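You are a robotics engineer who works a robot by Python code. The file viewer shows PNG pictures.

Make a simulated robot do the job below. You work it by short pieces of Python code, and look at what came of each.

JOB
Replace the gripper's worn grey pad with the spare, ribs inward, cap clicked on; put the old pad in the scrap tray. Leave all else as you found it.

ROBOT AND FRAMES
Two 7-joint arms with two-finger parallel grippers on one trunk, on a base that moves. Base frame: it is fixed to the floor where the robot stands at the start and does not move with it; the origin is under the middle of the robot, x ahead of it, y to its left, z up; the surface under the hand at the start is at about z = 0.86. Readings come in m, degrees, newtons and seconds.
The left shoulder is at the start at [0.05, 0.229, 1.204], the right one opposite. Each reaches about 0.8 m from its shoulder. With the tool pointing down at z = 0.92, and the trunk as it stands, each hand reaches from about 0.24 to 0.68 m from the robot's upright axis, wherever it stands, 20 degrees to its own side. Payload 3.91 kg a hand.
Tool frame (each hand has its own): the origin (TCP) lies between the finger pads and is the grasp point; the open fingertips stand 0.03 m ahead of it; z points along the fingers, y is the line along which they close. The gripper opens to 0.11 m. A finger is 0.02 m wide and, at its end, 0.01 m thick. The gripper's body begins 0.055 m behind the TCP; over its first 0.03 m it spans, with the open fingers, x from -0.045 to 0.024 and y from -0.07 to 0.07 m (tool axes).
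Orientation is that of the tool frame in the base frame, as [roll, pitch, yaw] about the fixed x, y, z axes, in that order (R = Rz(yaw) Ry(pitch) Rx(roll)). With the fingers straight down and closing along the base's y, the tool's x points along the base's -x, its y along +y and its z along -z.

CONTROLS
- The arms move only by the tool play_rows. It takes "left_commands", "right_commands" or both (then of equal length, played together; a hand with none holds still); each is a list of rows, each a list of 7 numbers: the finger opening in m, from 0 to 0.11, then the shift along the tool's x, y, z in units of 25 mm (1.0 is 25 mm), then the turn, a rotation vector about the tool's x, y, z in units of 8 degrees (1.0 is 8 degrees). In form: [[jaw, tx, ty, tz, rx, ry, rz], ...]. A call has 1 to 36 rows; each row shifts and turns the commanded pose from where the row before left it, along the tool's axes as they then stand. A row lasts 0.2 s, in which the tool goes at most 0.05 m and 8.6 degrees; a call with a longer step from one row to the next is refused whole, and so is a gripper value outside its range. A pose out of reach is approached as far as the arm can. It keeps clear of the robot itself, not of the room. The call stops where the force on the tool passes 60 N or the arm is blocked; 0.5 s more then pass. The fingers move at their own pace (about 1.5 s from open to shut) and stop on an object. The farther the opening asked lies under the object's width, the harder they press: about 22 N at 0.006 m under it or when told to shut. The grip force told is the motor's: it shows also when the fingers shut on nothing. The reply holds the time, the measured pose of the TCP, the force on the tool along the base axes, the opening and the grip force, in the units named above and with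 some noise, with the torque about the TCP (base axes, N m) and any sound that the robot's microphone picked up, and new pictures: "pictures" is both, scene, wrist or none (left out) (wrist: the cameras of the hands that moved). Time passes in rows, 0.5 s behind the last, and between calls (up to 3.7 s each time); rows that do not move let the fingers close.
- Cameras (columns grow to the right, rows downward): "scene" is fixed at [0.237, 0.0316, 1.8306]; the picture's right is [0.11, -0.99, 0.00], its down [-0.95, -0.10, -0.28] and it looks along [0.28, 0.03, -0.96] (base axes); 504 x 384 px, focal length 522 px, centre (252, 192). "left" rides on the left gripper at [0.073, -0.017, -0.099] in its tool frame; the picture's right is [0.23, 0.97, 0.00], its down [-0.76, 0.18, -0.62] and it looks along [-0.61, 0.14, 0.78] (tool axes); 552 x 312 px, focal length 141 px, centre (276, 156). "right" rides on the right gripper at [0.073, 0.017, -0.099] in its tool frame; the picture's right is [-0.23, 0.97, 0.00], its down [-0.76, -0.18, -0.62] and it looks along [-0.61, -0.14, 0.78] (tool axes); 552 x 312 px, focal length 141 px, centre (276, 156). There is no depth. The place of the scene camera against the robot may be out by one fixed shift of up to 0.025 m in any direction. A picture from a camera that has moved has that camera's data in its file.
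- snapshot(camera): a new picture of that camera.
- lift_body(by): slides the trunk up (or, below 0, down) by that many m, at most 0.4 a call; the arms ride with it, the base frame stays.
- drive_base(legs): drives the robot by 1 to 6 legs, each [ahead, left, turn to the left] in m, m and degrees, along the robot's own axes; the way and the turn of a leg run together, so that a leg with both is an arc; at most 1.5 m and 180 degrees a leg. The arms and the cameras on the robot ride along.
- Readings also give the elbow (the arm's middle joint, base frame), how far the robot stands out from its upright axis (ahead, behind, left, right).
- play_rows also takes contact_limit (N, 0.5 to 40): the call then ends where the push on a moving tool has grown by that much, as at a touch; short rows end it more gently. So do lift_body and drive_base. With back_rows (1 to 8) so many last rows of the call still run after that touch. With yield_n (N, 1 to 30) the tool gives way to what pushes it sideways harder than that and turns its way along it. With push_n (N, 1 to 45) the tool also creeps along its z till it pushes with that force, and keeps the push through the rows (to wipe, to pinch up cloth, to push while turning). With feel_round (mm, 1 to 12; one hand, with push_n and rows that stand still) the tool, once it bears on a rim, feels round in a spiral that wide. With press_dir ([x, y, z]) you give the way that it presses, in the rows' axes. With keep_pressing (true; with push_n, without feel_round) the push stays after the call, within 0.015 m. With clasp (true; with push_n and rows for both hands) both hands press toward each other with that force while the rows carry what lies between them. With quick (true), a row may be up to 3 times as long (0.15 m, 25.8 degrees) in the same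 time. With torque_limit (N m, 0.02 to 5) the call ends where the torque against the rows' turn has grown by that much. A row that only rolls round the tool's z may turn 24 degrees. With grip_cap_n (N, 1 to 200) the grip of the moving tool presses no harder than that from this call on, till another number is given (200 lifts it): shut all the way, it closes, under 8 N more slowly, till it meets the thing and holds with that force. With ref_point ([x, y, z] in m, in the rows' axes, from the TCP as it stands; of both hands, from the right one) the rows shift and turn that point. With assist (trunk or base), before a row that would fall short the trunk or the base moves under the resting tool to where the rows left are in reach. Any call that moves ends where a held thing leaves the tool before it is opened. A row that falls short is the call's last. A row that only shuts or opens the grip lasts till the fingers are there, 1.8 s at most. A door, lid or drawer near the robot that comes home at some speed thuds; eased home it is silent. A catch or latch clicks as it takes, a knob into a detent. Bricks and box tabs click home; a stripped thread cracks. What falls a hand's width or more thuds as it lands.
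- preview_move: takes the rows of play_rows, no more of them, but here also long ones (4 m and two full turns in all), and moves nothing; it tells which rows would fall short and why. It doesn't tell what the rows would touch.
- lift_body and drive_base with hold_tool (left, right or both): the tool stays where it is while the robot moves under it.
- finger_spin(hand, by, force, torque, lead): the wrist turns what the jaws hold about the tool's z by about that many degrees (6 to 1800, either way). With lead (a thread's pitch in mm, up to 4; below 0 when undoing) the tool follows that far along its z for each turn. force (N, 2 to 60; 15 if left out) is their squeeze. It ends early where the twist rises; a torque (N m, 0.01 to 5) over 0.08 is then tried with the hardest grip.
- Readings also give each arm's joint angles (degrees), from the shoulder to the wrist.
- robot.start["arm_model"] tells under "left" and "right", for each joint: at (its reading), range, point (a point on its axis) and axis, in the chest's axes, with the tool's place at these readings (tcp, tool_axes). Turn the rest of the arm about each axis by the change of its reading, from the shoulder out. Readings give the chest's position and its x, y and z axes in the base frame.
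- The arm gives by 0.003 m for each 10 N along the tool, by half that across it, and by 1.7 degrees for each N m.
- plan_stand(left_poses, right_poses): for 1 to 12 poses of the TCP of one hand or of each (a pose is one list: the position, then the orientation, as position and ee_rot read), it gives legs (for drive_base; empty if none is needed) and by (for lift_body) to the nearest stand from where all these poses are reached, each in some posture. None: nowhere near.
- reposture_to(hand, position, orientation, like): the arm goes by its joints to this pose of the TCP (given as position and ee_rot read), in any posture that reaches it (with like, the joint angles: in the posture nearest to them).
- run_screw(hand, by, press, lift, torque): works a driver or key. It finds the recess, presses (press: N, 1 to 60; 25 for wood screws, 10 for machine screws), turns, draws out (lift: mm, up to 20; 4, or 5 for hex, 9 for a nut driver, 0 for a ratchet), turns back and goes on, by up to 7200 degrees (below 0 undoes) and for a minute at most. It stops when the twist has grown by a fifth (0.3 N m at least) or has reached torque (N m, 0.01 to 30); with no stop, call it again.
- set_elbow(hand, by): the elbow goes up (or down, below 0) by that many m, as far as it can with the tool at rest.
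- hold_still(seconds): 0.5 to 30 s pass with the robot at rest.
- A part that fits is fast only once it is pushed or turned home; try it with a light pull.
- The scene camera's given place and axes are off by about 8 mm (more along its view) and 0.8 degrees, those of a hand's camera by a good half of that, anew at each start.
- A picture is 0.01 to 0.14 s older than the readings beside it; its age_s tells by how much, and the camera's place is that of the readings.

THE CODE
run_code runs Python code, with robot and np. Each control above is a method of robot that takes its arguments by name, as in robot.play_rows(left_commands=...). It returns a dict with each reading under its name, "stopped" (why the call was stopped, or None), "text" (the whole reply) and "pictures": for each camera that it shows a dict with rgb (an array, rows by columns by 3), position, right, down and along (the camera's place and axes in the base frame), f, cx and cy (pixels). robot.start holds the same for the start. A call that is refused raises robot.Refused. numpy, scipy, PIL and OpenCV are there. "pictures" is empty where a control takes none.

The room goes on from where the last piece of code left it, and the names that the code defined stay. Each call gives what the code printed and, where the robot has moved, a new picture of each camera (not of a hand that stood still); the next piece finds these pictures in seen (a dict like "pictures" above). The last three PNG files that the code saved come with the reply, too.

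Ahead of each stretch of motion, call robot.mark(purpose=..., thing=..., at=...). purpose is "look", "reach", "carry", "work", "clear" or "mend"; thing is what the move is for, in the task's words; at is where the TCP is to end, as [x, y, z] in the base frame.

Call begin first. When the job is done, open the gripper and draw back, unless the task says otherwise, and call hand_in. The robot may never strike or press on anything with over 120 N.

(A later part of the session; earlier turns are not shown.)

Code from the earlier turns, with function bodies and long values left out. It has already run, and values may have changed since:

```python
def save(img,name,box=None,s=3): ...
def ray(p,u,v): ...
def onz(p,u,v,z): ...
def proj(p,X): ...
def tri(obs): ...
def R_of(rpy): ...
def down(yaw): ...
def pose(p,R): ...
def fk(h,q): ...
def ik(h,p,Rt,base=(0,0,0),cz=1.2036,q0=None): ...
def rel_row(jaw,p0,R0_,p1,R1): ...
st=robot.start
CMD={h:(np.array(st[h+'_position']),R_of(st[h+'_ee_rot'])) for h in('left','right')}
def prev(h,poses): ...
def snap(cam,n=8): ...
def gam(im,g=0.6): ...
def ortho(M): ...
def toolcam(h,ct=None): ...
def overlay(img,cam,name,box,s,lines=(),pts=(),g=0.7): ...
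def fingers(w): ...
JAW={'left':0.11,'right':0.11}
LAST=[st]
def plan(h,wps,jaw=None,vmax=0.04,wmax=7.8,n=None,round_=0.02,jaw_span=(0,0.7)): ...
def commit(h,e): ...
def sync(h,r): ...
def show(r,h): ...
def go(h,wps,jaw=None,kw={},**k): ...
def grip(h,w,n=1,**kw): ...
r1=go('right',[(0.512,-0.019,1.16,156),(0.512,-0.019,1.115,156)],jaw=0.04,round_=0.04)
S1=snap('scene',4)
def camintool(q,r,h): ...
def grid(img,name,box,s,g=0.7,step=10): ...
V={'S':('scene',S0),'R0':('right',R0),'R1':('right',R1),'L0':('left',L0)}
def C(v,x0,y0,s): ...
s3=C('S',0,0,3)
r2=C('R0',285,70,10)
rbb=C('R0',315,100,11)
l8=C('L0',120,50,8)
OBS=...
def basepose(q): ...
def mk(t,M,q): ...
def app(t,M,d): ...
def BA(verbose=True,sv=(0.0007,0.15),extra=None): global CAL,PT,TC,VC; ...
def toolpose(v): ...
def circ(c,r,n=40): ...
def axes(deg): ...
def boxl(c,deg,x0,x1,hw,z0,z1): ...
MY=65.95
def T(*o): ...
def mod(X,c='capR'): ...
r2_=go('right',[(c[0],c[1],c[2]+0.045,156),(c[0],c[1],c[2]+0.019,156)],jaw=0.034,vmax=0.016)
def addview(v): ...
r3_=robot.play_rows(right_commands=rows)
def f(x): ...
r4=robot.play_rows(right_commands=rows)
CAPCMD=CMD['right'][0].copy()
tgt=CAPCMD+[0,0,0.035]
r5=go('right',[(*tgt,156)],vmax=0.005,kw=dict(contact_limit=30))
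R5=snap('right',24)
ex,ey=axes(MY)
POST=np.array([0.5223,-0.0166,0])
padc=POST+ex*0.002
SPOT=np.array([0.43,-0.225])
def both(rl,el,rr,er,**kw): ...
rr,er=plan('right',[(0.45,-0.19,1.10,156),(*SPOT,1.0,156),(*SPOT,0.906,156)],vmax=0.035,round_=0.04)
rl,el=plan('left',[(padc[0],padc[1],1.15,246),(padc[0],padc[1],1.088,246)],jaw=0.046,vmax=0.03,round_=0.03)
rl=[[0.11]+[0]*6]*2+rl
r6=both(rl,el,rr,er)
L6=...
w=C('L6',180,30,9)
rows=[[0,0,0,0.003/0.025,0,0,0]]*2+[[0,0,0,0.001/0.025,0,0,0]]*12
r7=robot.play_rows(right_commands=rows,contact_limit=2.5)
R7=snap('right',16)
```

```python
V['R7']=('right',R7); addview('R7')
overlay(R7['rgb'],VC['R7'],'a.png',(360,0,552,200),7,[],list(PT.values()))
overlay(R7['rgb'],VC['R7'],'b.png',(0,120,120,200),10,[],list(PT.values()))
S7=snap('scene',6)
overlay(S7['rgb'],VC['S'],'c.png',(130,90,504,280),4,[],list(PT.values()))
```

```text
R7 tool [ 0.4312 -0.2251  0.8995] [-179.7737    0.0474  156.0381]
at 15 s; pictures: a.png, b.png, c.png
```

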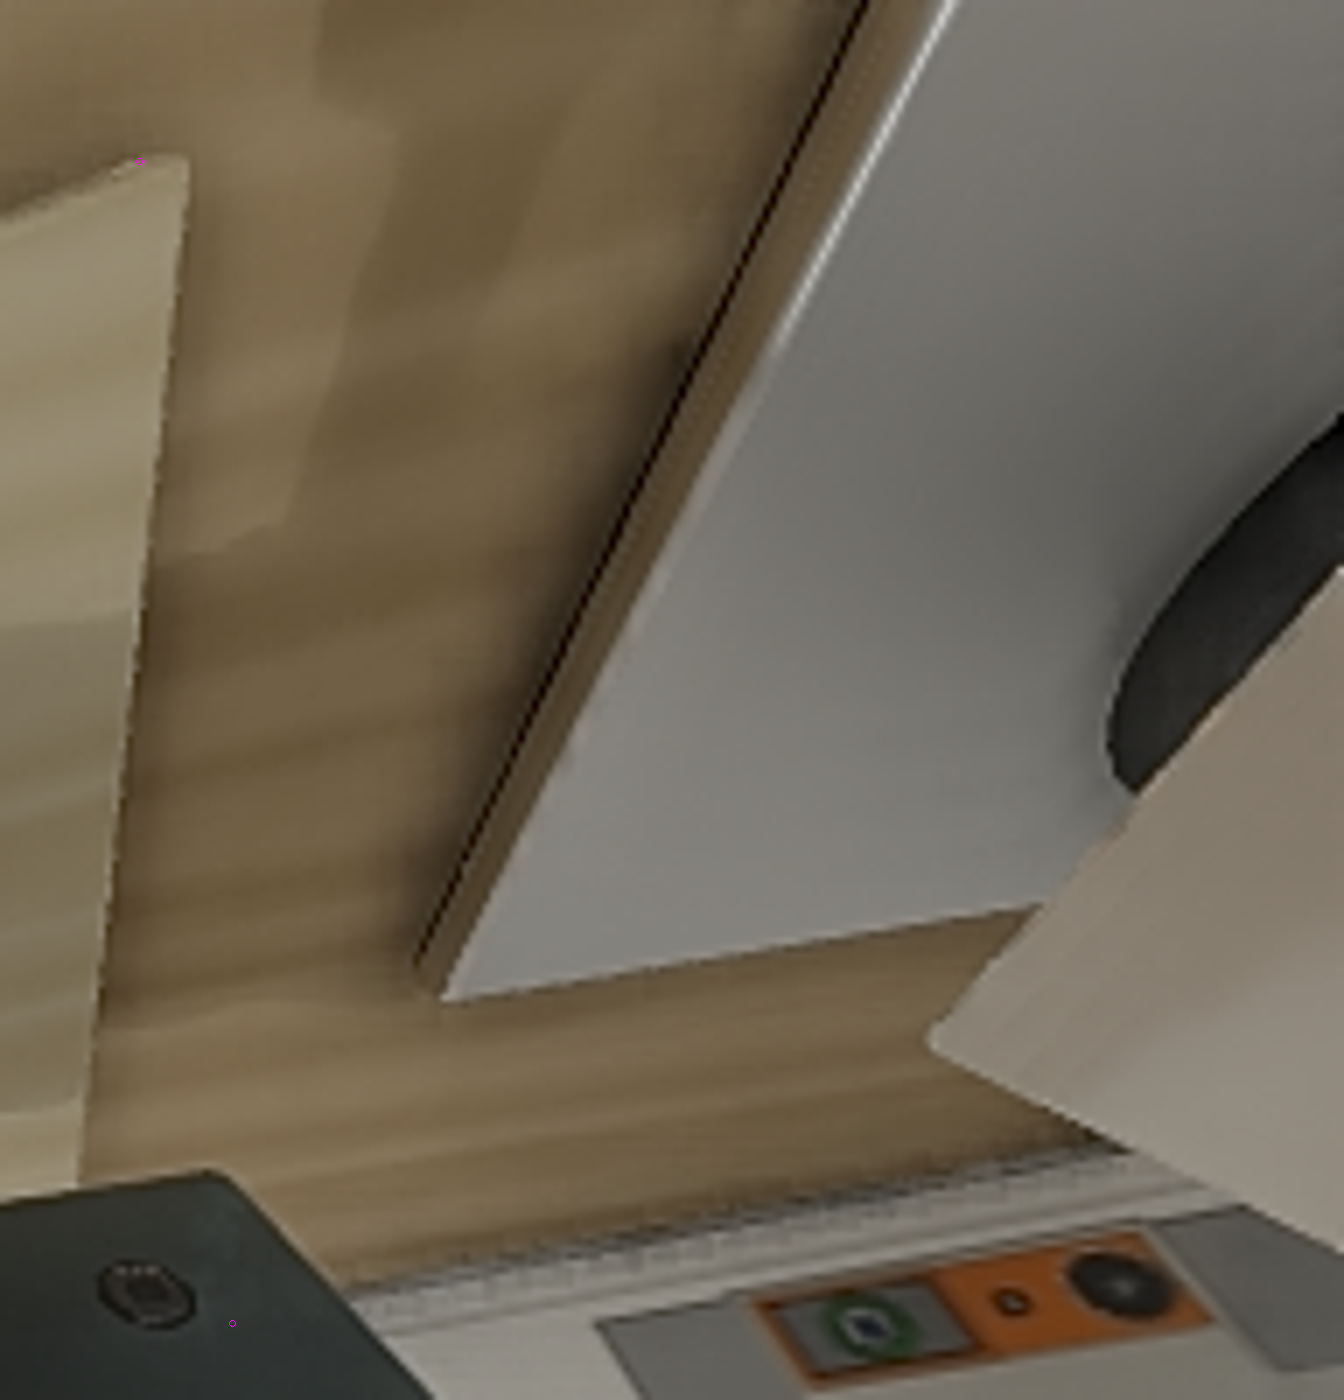

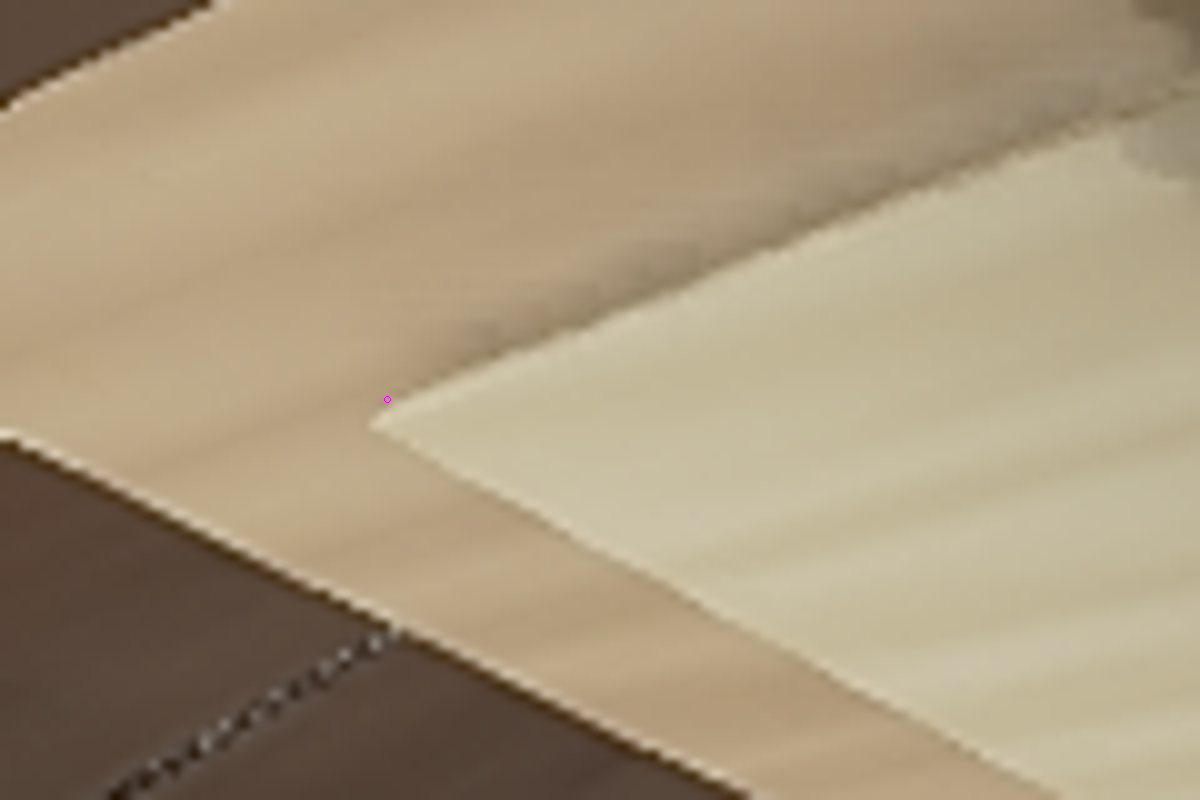

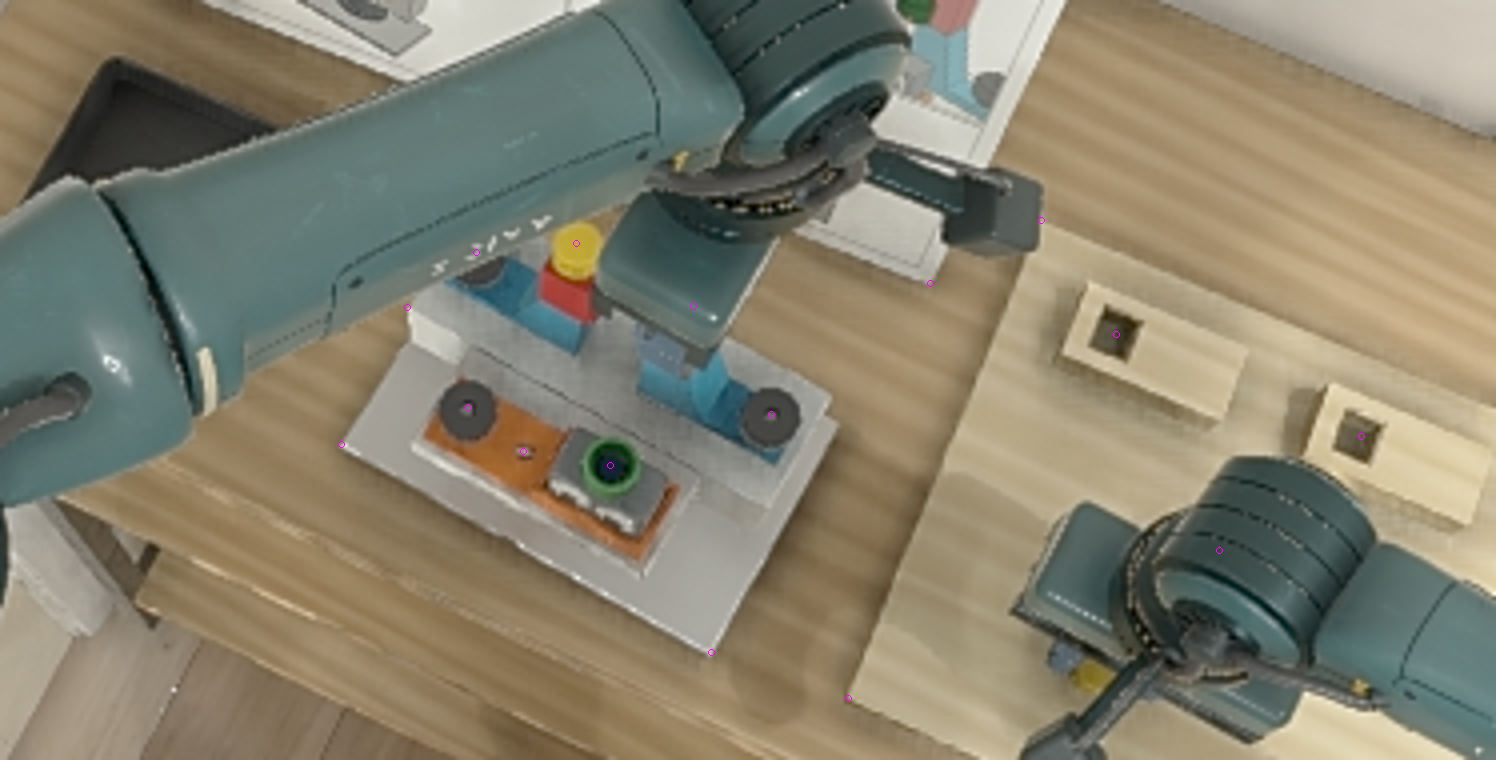

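```python
OBS['matFL'].append(C('R7',360,0,7)(191,147)); OBS['matFR'].append(C('R7',0,120,10)(364,421))
s4=C('S',130,90,4)
OBS['plateBR']=[C('R7',360,0,7)(440,1002),s4(838,428),r2(97,497),C('L6',180,30,9)(703,97)]
OBS['plateFL'].append(s4(341,445)); OBS['hole1'].append(s4(1115,333)); OBS['hole2'].append(s4(1359,436))
BA(sv=(0.0012,0.15))
for v,r in(('R0',st),('R1',r1),('R2',r2_),('R3',r3_),('R4',r4),('R5',r5),('R7',r7),('L6',r6)):
    h=V[v][0];p,R=toolpose(v); print(v,p,R.as_euler('xyz',degrees=True),'read',r[h+'_position'],r[h+'_ee_rot'],'cap',R.inv().apply(PT['capR']-p))
sp=PT['spHole']; SY=164
def padl(c,a,zt): return boxl(c,a,-0.0095,0.0133,0.012,zt-0.036,zt)+boxl(c,a,-0.0055,0.0055,0.008,zt,zt)[:1]
overlay(S1['rgb'],VC['S'],'a.png',(410,210,455,250),30,padl(sp,SY,sp[2]))
overlay(L6['rgb'],VC['L6'],'b.png',(245,95,315,180),16,padl(PT['capR'],MY,PT['capR'][2]-0.0125)+[circ(PT['capL'],.01)])
```

```text
plateFR [ 0.4188 -0.0509  0.8669] [0.1 0.2 0.2 0.1 0.1 0.1]
plateFL [0.4999 0.1316 0.8631] [0.6 0.5 0.1 0. ]
knobR [ 0.5017 -0.0583  0.9765] [0.3 0.3 0.5 0.2 0.2 0.3 0.2 0.1 0.2]
knobF [0.4911 0.0693 0.9752] [0.4 0.  0.1 0.  0.1 0.  0.1 0.2]
knobL [0.5607 0.0735 0.9766] [0.1 0.2 0.3 0.1 0.1 0.2 0.2]
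capL [0.5416 0.0315 1.0464] [0.2 0.3 0.2 0.1 0.2 0.1 0.3 0.2]
capR [ 0.5204 -0.0162  1.0463] [0.2 0.4 0.1 0.1]
green [0.4634 0.0084 1.0069] [0.2 0.1 1.1 0.1 0.1 0.1 0.2 0.3 0.2]
holeO [0.479 0.044 0.959] [0.2 0.3 0.  0.2 0.1 0.1 0.3]
bodyFL [0.5419 0.1019 0.9496] [0.4 0.2 0.2 0.1 0.  0.1 0.1]
matFL [ 0.4048 -0.1146  0.8654] [0.6 0.3 0.1 0.3 0.3 0.1]
matBL [ 0.651  -0.1963  0.8654] [0.  0.1 0. ]
matFR [ 0.2797 -0.4932  0.8655] [0.1 0.2 0.1 0.1]
matBR [ 0.5244 -0.5762  0.8654] [0.1 0.3 0.2]
tabFR [ 0.2157 -0.5515  0.8558] [0.3 0.2 0.1]
hole2 [ 0.5497 -0.3422  0.886 ] [0.1 0.2 0.2 0.2 0.1]
hole1 [ 0.5877 -0.2277  0.8866] [0.1 0.4 0.3 0.2]
sheetR [ 0.612  -0.1435  0.8653] [0.1 0.1 0.  0.2]
sheetL [0.7311 0.2576 0.8645] [0.1 0.  0.5 0. ]
spHole [ 0.4828 -0.2712  0.9042] [0.  0.4 0.3 0.1 0.3]
plateBR [ 0.5353 -0.1038  0.865 ] [0.3 0.8 0.3 0.1]
right [ 0.2  0.1  0.3 -0.  -0.1 -0.  -0.  -0. ] [-0.2  0.3  0.   0.2 -0.1  0.  -0.2  0.1  0.4 -0.2  0.4 -0.3  0.3  0.6 -0.1 -0.2] [ 0.0224 -0.062   0.025   0.0457] [ 0.0741  0.0155 -0.0983] [-0.1325 -0.1039 -0.1673]
left [ 0.1 -0.1 -0.2  0.2  0.2 -0.9  0.2  0.3] [-0.6 -0.   0.1 -0.  -0.2 -0.1  0.5  0.4 -0.1  0.3  0.1] [ 0.0224 -0.062   0.025   0.0457] [ 0.0742 -0.016  -0.0948] [ 0.1811  0.0606 -0.0948]
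R0 [0.6 0.1 0.3] [-0.02 -0.02  0.03]
R1 [ 0.  -0.5  1.2] [-0.11  0.04 -0.03]
L0 [ 0.4 -0.2 -0.4] [ 0.04 -0.   -0.01]
R2 [-1.  -1.4  0.5] [-0.04 -0.01  0.03]
R3 [-1.1  1.1  0.3] [ 0.1   0.02 -0.03]
R4 [0.4 0.3 0.3] [ 0.05  0.05 -0.01]
R5 [-0.1  0.4 -0.4] [0.   0.03 0.07]
R6 [ 0.  0. -0.] [ 0. -0. -0.]
L6 [ 0.6 -0.3 -0.6] [ 0.01 -0.03 -0.01]
R7 [-0.4  0.1 -1. ] [ 0.01 -0.09 -0.03]
scene [-0.0078  0.0034  0.011   0.0122  0.0066 -0.0023] 38.50409353418481
R0 [ 0.395  -0.1327  1.2238] [179.9597  -0.0228 179.8826] read [0.3946, -0.1321, 1.2239] [179.9, 0.0, 179.9] cap [-0.1252  0.1167  0.1776]
R1 [ 0.5132 -0.0214  1.1135] [179.9913  -0.1844 156.0016] read [0.5127, -0.0215, 1.1145] [180.0, -0.3, 156.0] cap [-0.0047  0.0077  0.0672]
R2 [ 0.5199 -0.0142  1.0626] [-179.775     0.436   156.0073] read [0.52, -0.0138, 1.0636] [-179.7, 0.3, 156.0] cap [-0.0011 -0.0015  0.0163]
R3 [ 0.5227 -0.0145  1.0632] [179.4893  -0.0531 156.1185] read [0.5229, -0.0139, 1.0633] [179.5, 0.1, 156.0] cap [ 0.0014 -0.0026  0.0169]
R4 [ 0.5221 -0.0166  1.0659] [-179.8679   -0.0347  155.9141] read [0.5228, -0.0164, 1.0662] [-179.9, 0.1, 155.9] cap [ 0.0017 -0.0003  0.0196]
R5 [ 0.5218 -0.0167  1.1   ] [-179.785     0.0281  155.9306] read [0.522, -0.0159, 1.1013] [-179.8, 0.1, 155.9] cap [0.0015 0.0001 0.0537]
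R7 [ 0.4307 -0.2251  0.8985] [-179.6893    0.013   156.0076] read [0.4314, -0.2246, 0.8998] [-179.8, 0.1, 155.9] cap [ 0.003   0.2265 -0.149 ]
L6 [ 0.5217 -0.0178  1.0876] [-179.8869   -0.1612 -114.3889] read [0.5225, -0.0157, 1.0875] [-179.9, -0.2, -114.3] cap [-0.0011  0.0019  0.0413]
at 15 s; pictures: a.png, b.png
```

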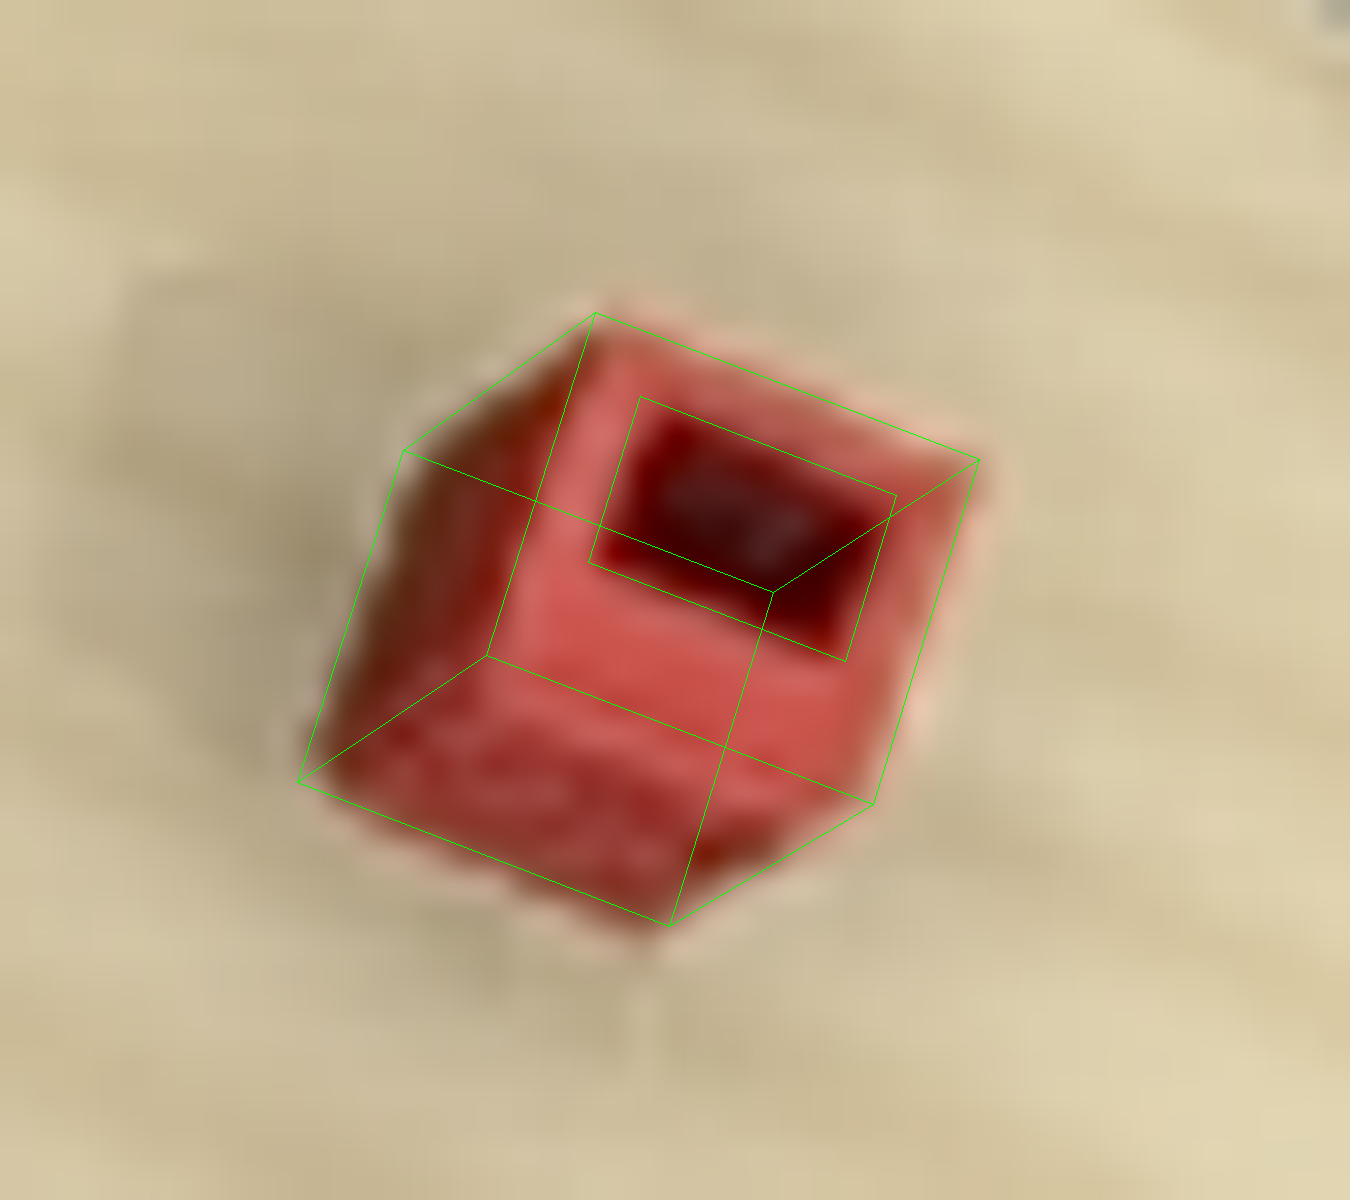

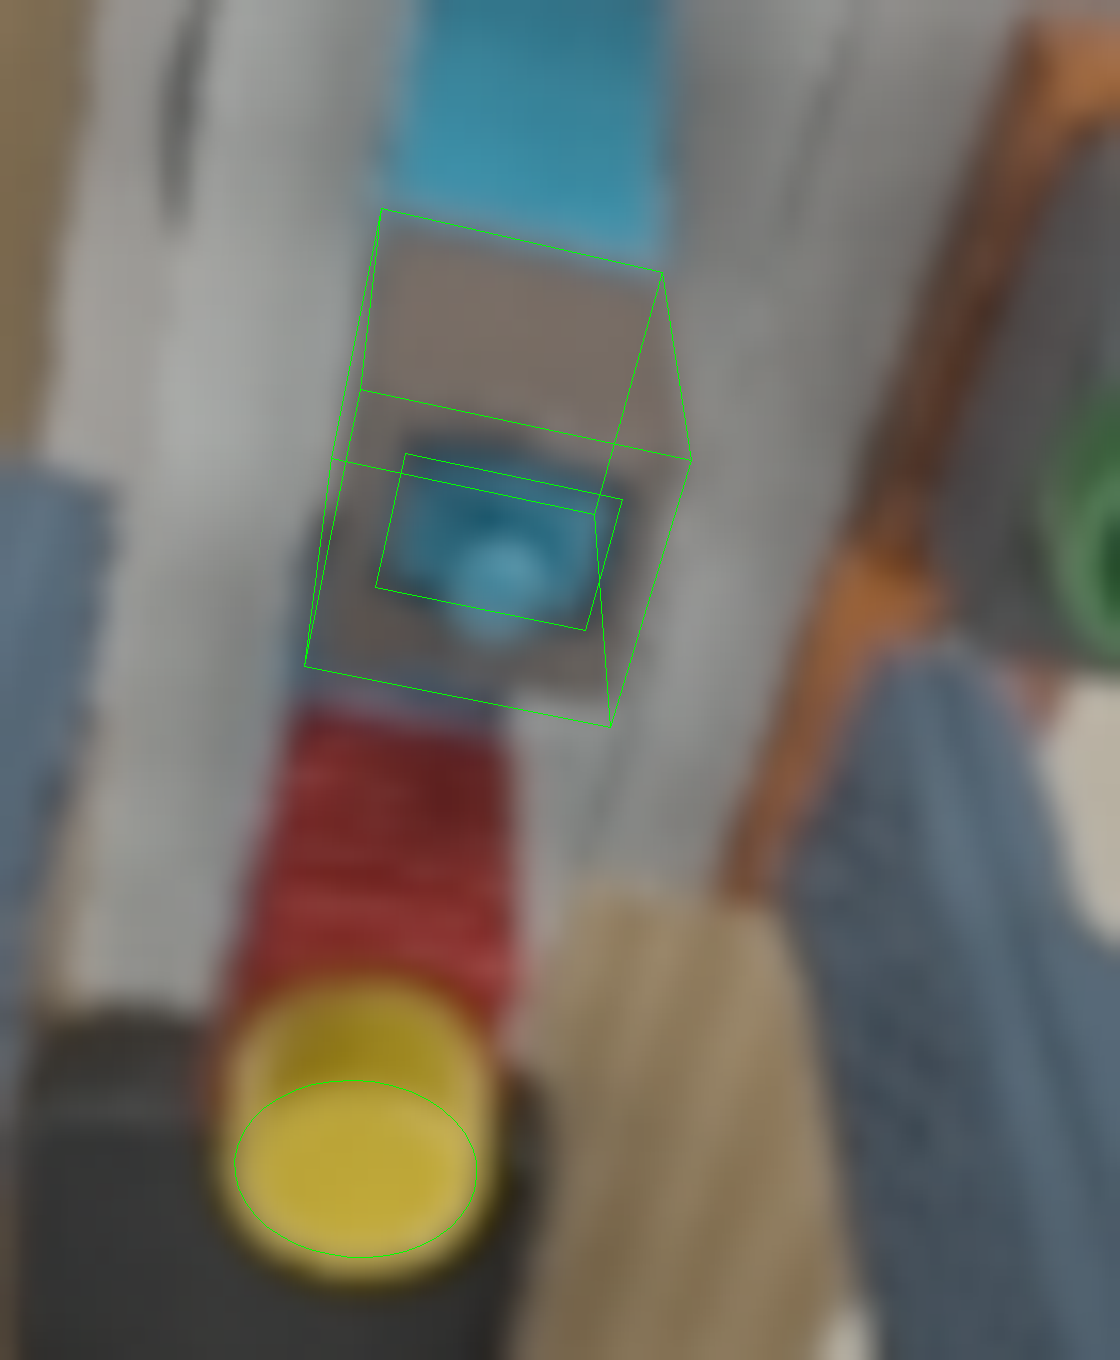

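```python
CMD['right']=(np.array([0.43,-0.225,0.899]),down(156)); CAPSPOT=CMD['right'][0].copy()
JAW['right']=0.036
rr,er=plan('right',[(0.43,-0.225,0.952,156),(sp[0],sp[1],0.952,164),(sp[0],sp[1],0.942,164)],jaw=0.044,vmax=0.02,round_=0.02)
rr=[[0.024]+[0]*6,[0.036]+[0]*6]+rr
ex,ey=axes(MY); padc=PT['capR']+ex*0.002
rl,el=plan('left',[(padc[0],padc[1],1.07,246),(padc[0],padc[1],1.041,246)],jaw=0.036,vmax=0.008)
rl=[[0.046]+[0]*6]*2+rl
print(len(rr),len(rl))
robot.mark(purpose='reach',thing='worn grey pad (the right hand leaves the cap and nears the spare)',at=[float(padc[0]),float(padc[1]),1.041])
r8=both(rl,el,rr,er)
if r8:
    R8=snap('right',24); V['R8']=('right',R8); addview('R8'); L8=snap('left',12); V['L8']=('left',L8); p,R=addview('L8')
    overlay(R8['rgb'],VC['R8'],'a.png',(200,20,380,180),8,padl(sp,SY,sp[2]),list(PT.values()))
    overlay(L8['rgb'],VC['L8'],'b.png',(220,40,350,190),9,padl(PT['capR'],MY,PT['capR'][2]-0.013)+[R.apply(np.array(l))+p for l in fingers(0.036)],list(PT.values()))
```

```text
11 10
t 17.8 stop None | left [0.5187, -0.0149, 1.0382] [-179.9, -0.2, -114.4] cmd [ 0.5212 -0.0143  1.041 ] F [0.9, 0.4, 0.8] T [0.0, -0.01, -0.01] w 0.0369 g 0.1 {"left joints allow a turn about the tool's z of": [120.0, -240.0], "right joints allow a turn about the tool's z of": [290.0, -50.0]}
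t 17.8 stop None | right [0.4833, -0.2713, 0.9421] [-179.9, -0.2, 163.8] cmd [ 0.4828 -0.2712  0.942 ] F [-0.5, 0.0, -1.1] T [-0.01, 0.01, -0.01] w 0.043 g 0.1 {"left joints allow a turn about the tool's z of": [120.0, -240.0], "right joints allow a turn about the tool's z of": [290.0, -50.0]}
R8 tool [ 0.4829 -0.2691  0.9428] [-179.9837   -0.1459  163.9   ]
L8 tool [ 0.5186 -0.0148  1.04  ] [-179.9852   -0.2512 -114.3458]
at 18 s; pictures: scene, right, left, a.png, b.png
```

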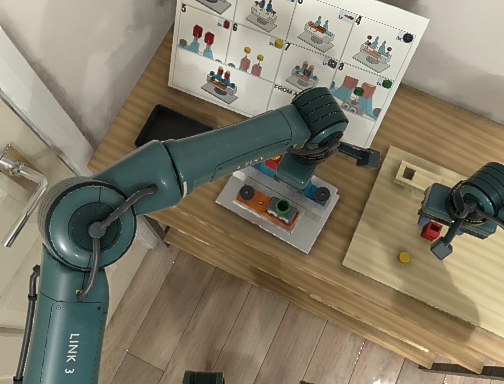

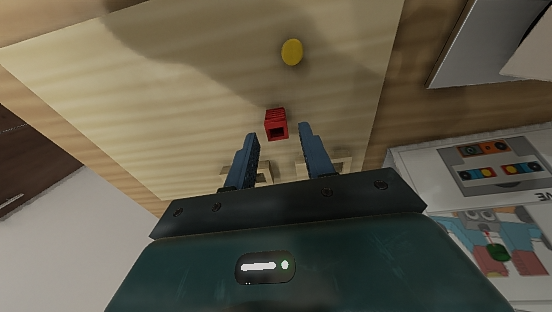

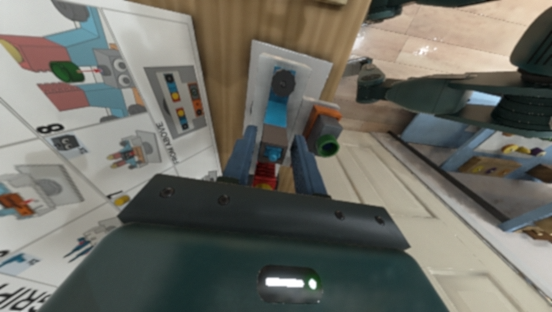

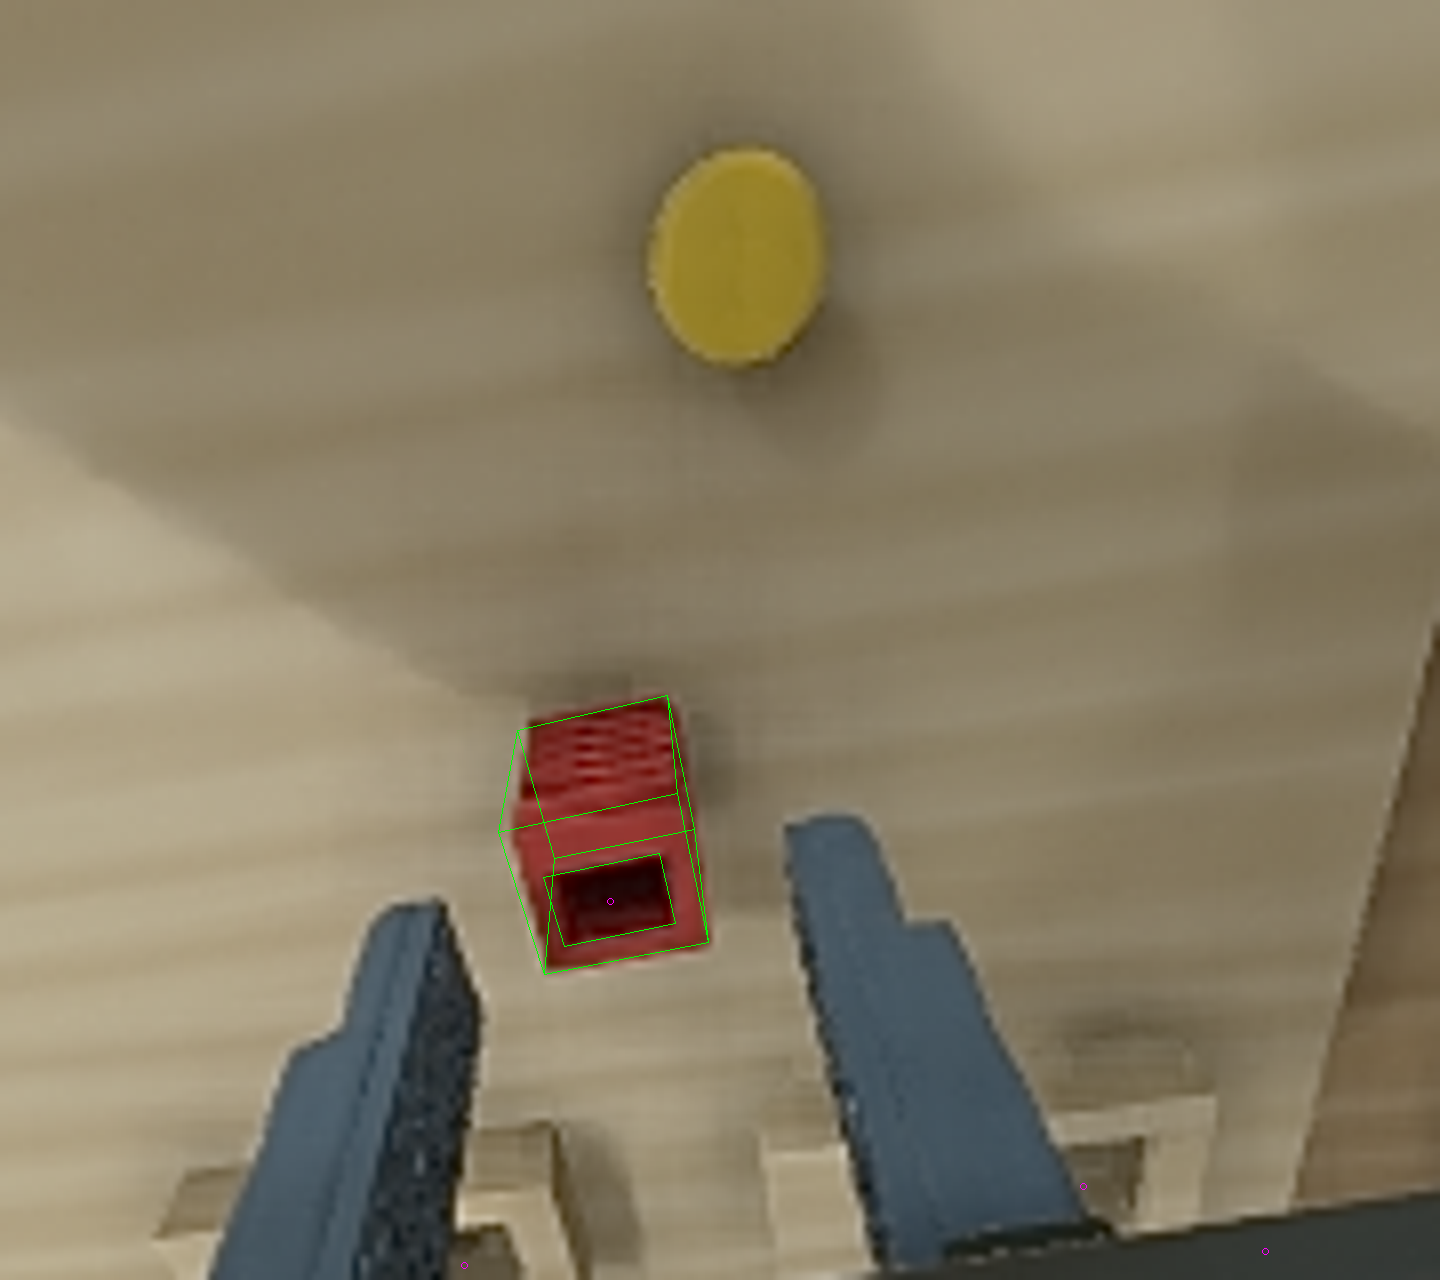

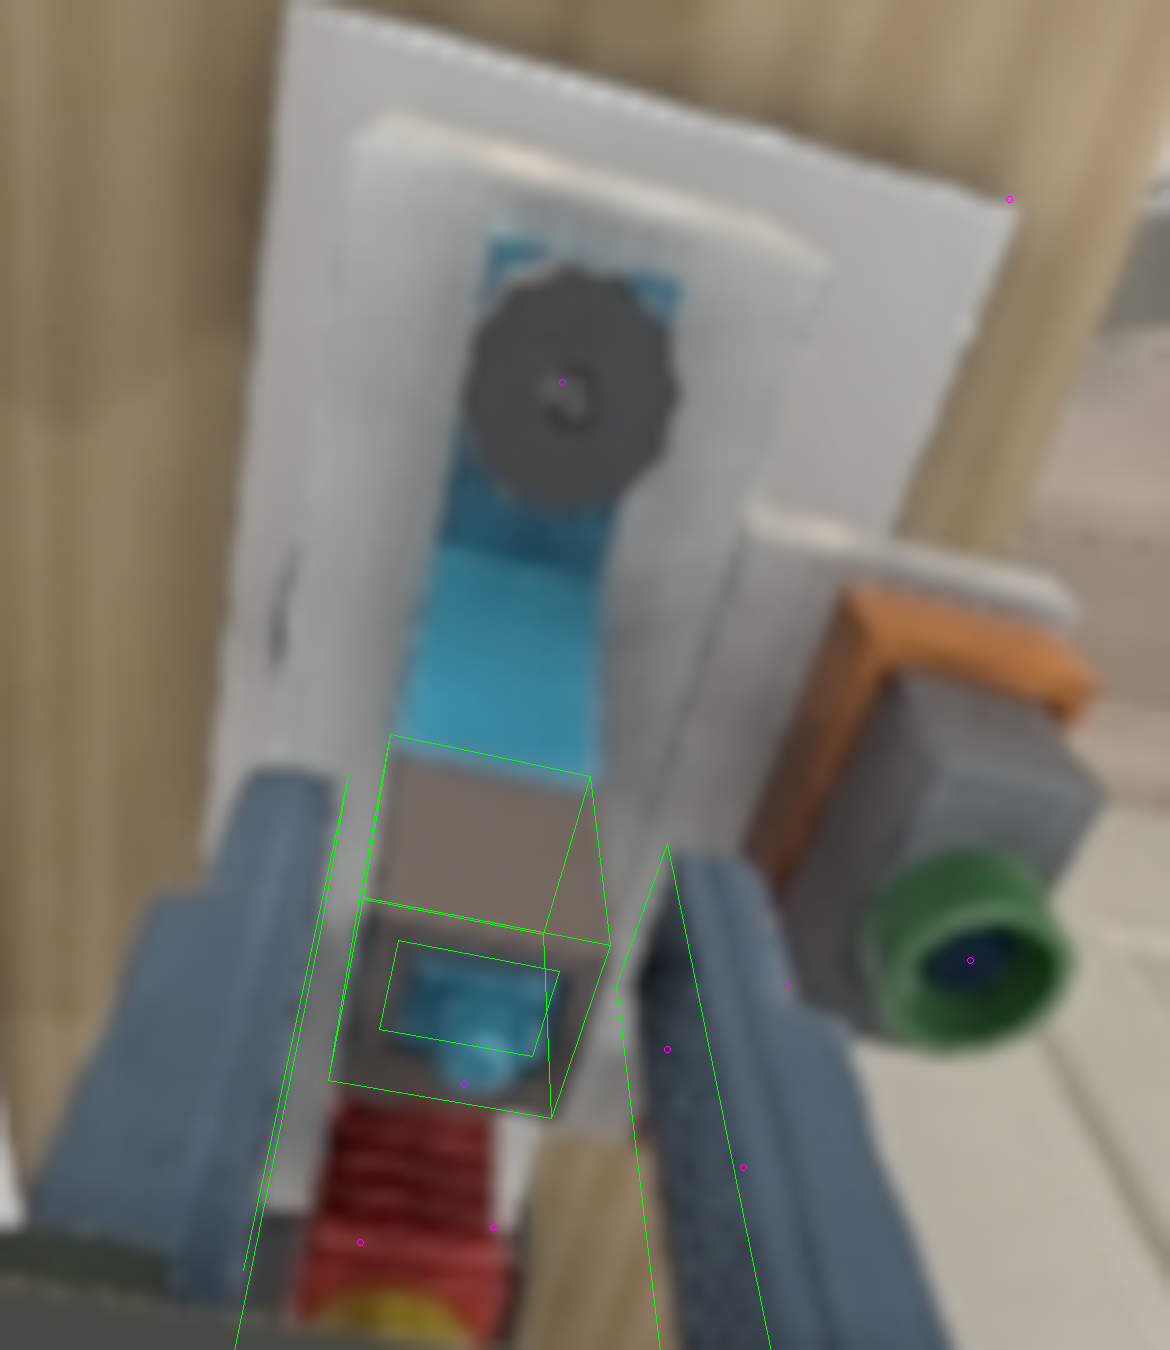

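```python
tgt=CMD['left'][0]+down(246).apply([0,-0.0008,0])
rows,e=plan('left',[(*tgt,246.3)],jaw=0.028,n=2); rows+=[[0]*7]*2
r9=robot.play_rows(left_commands=rows); commit('left',e); JAW['left']=0.0; show(r9,'left')
L9=snap('left',12); grid(L9['rgb'],'b.png',(220,90,350,190),10)
grid(R8['rgb'],'a.png',(255,100,300,148),30,g=0.6)
overlay(R8['rgb'],VC['R8'],'c.png',(0,0,552,220),3,[],list(PT.values()))
```

```text
t 19.0 stop None | left [0.5207, -0.016, 1.0396] [-179.8, -0.2, -113.8] cmd [ 0.5219 -0.0147  1.041 ] F [-0.3, -0.3, 0.2] T [-0.02, -0.03, 0.03] w 0.0236 g 22.4 {'left_mean force': [-0.14, -0.31, -0.09], 'right_mean force': [0.27, 0.5, 0.41], "left joints allow a turn about the tool's z of": [120.0, -240.0]}
at 19 s; pictures: scene, left, b.png, a.png, c.png
```

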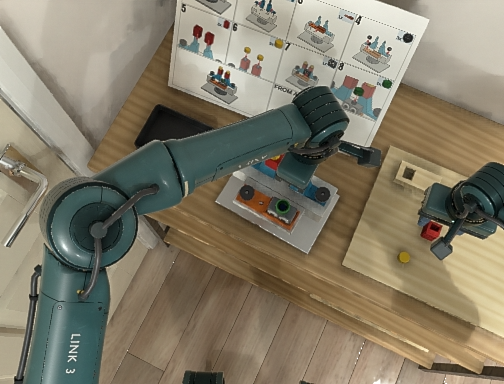

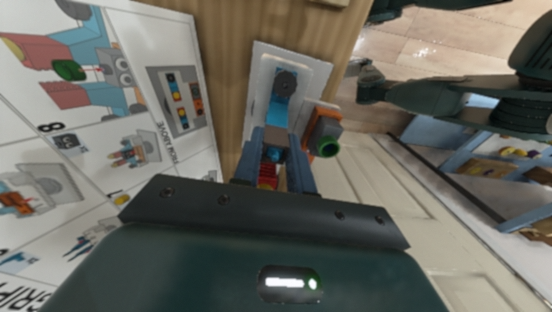

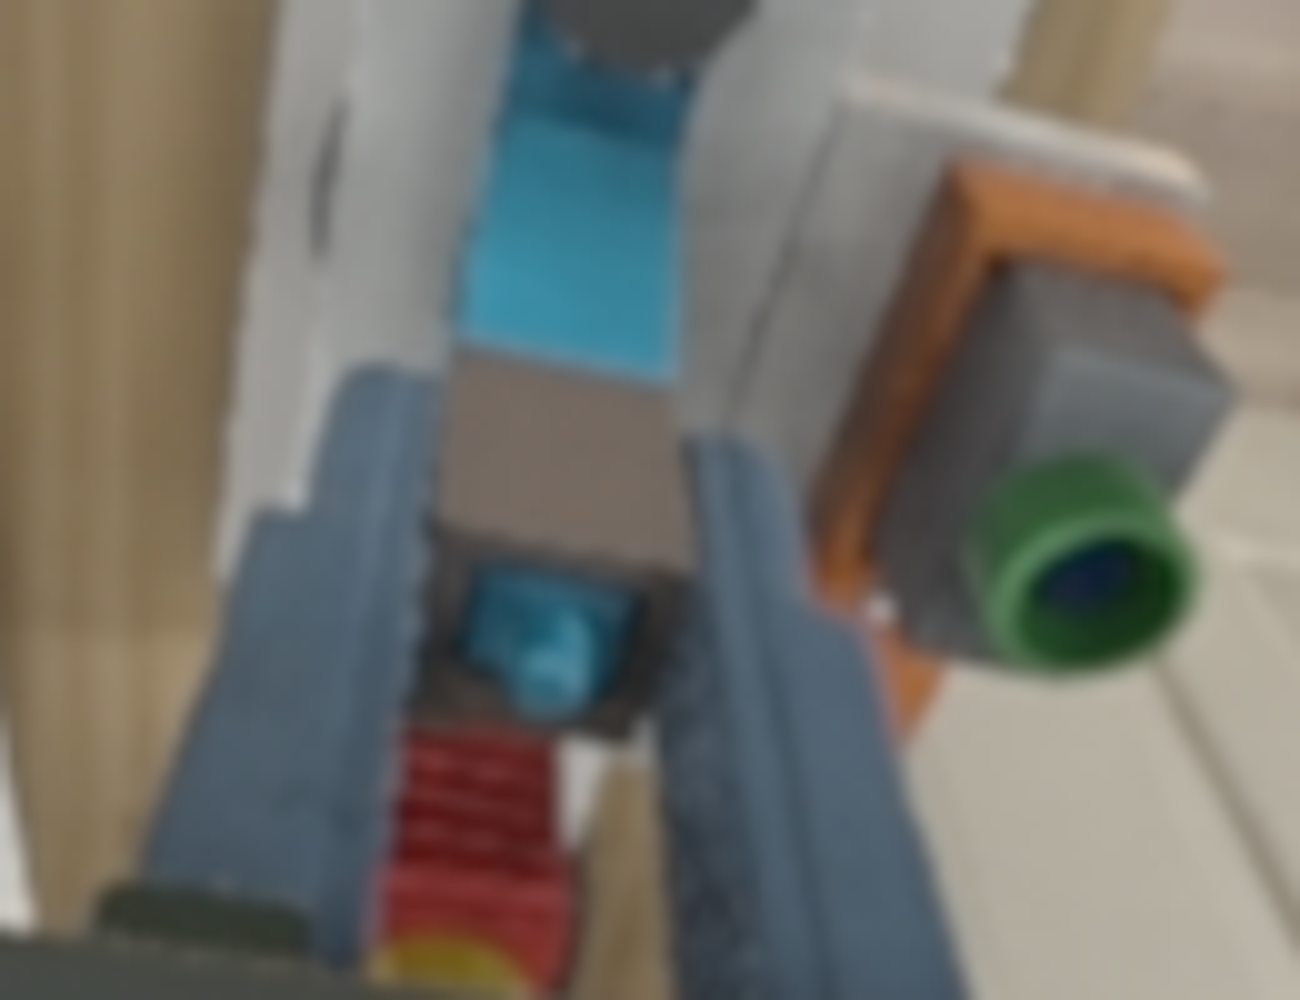

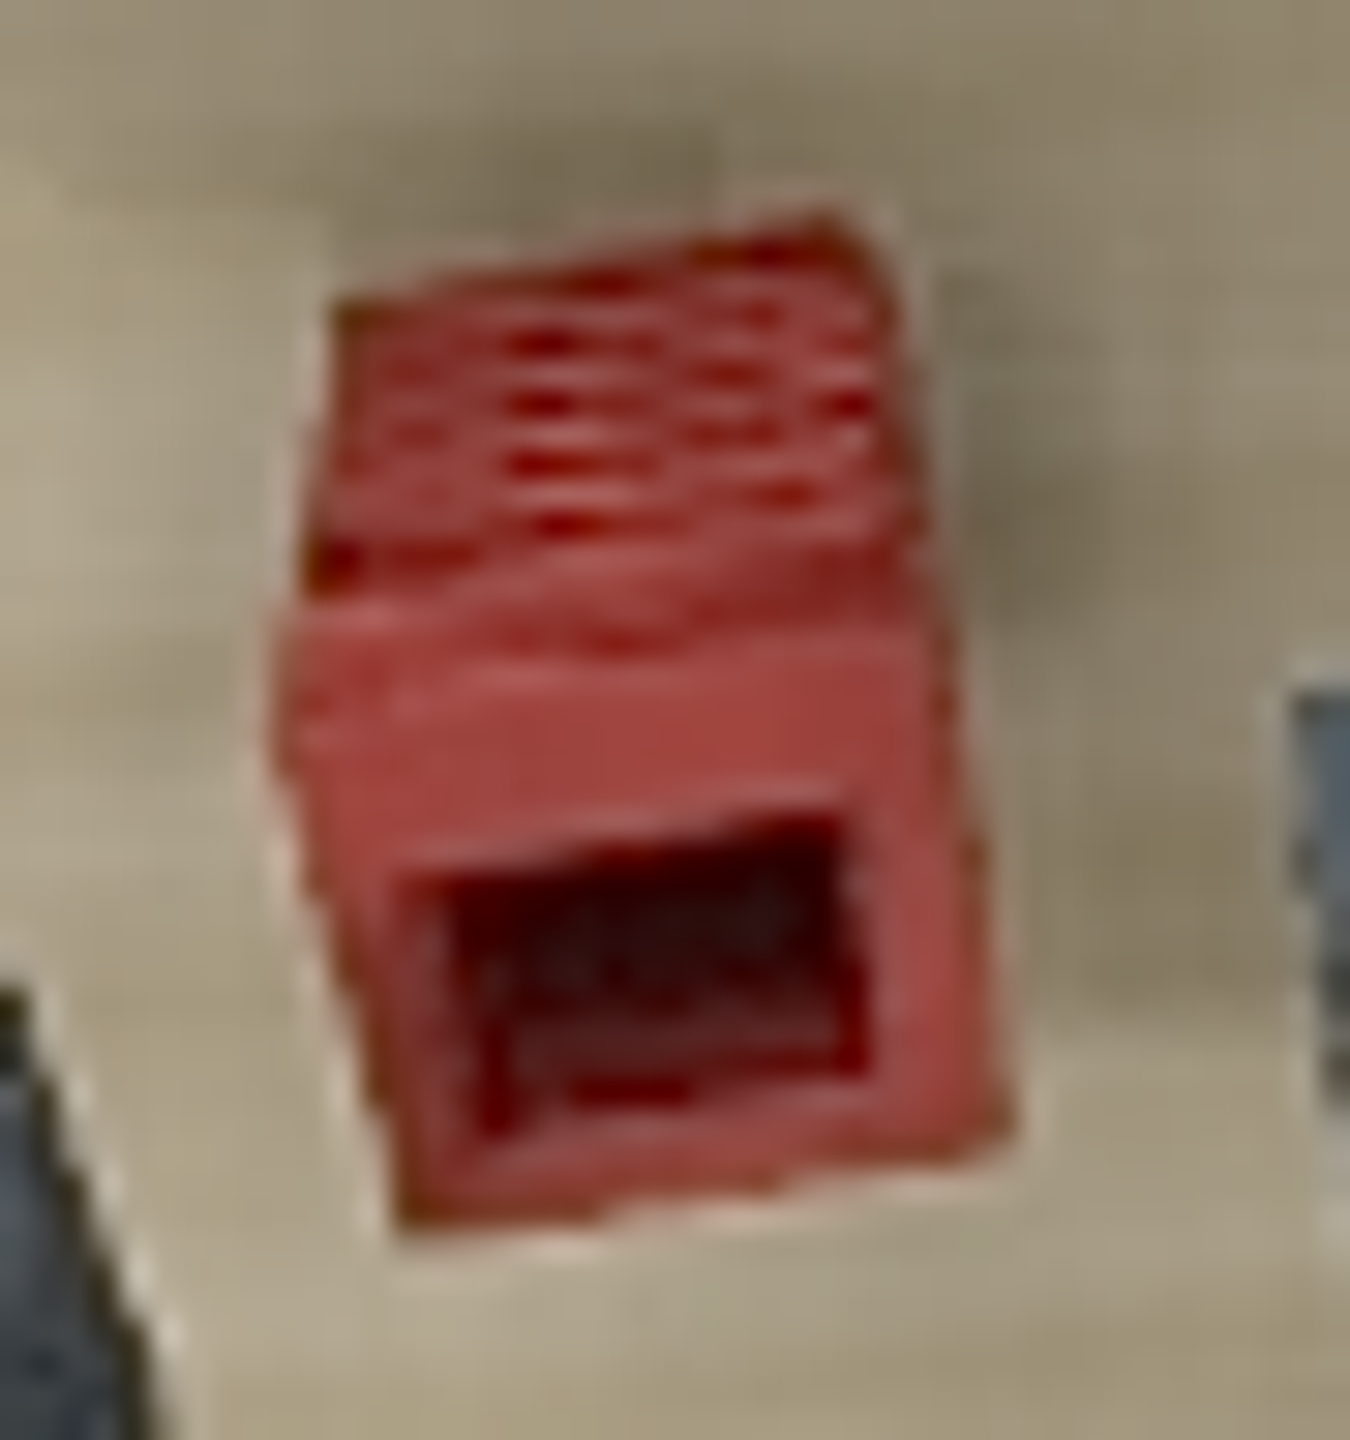

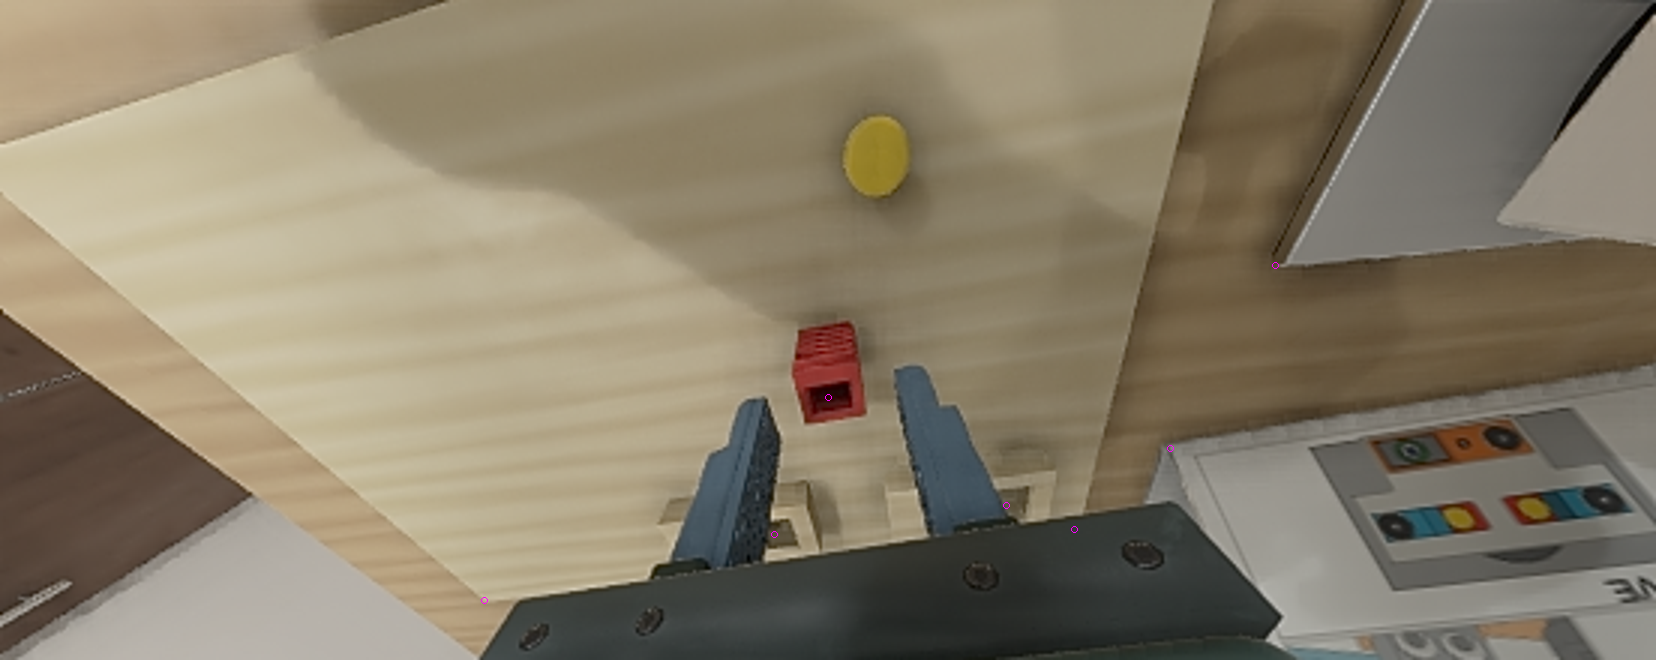

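```python
tgt=CMD['left'][0]+[0,0,0.075]
robot.mark(purpose='work',thing='worn grey pad (slide it off the post)',at=list(map(float,tgt)))
r10=go('left',[(*tgt,246.3)],vmax=0.005,kw=dict(contact_limit=25))
L10=snap('left',12); V['L10']=('left',L10); addview('L10'); grid(L10['rgb'],'b.png',(220,40,350,190),10)
# tray rim corners
w=C('R2',215,5,6)
print(T(w(1045,520),rbb(628,368),s3(642,388)), T(rbb(975,405),s4(113,55),l8(1368,922)), T(w(1115,108),rbb(790,75)))
for o in (w(1045,520),w(1115,108),rbb(985,405),rbb(1195,120),s4(113,55)): print(onz(VC[o[0]],o[1],o[2],0.89))
```

```text
t 23.1 stop None | left [0.5211, -0.0165, 1.1156] [-179.8, -0.2, -113.8] cmd [ 0.5219 -0.0147  1.116 ] F [-0.4, 1.1, 0.1] T [-0.02, 0.01, 0.0] w 0.0236 g 22.1 {"left joints allow a turn about the tool's z of": [110.0, -240.0]}
L10 tool [ 0.5197 -0.0166  1.1151] [-179.9284   -0.187  -113.8273]
(array([0.6346, 0.1495, 0.8913]), [array([ 0.4, -0.3]), array([-0.2,  0.1]), array([0.1, 0.1])]) (array([0.6801, 0.2672, 0.8826]), [array([-0.2, -0.2]), array([-0.1,  0.3]), array([-0. ,  0.3])]) (array([0.5483, 0.1818, 0.8854]), [array([-0.8,  1. ]), array([ 0.4, -0.2])])
[0.6357 0.1493 0.89  ]
[0.5463 0.1803 0.89  ]
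[0.6757 0.2647 0.89  ]
[0.5863 0.2923 0.89  ]
[0.6772 0.2652 0.89  ]
at 23 s; pictures: scene, left, b.png
```

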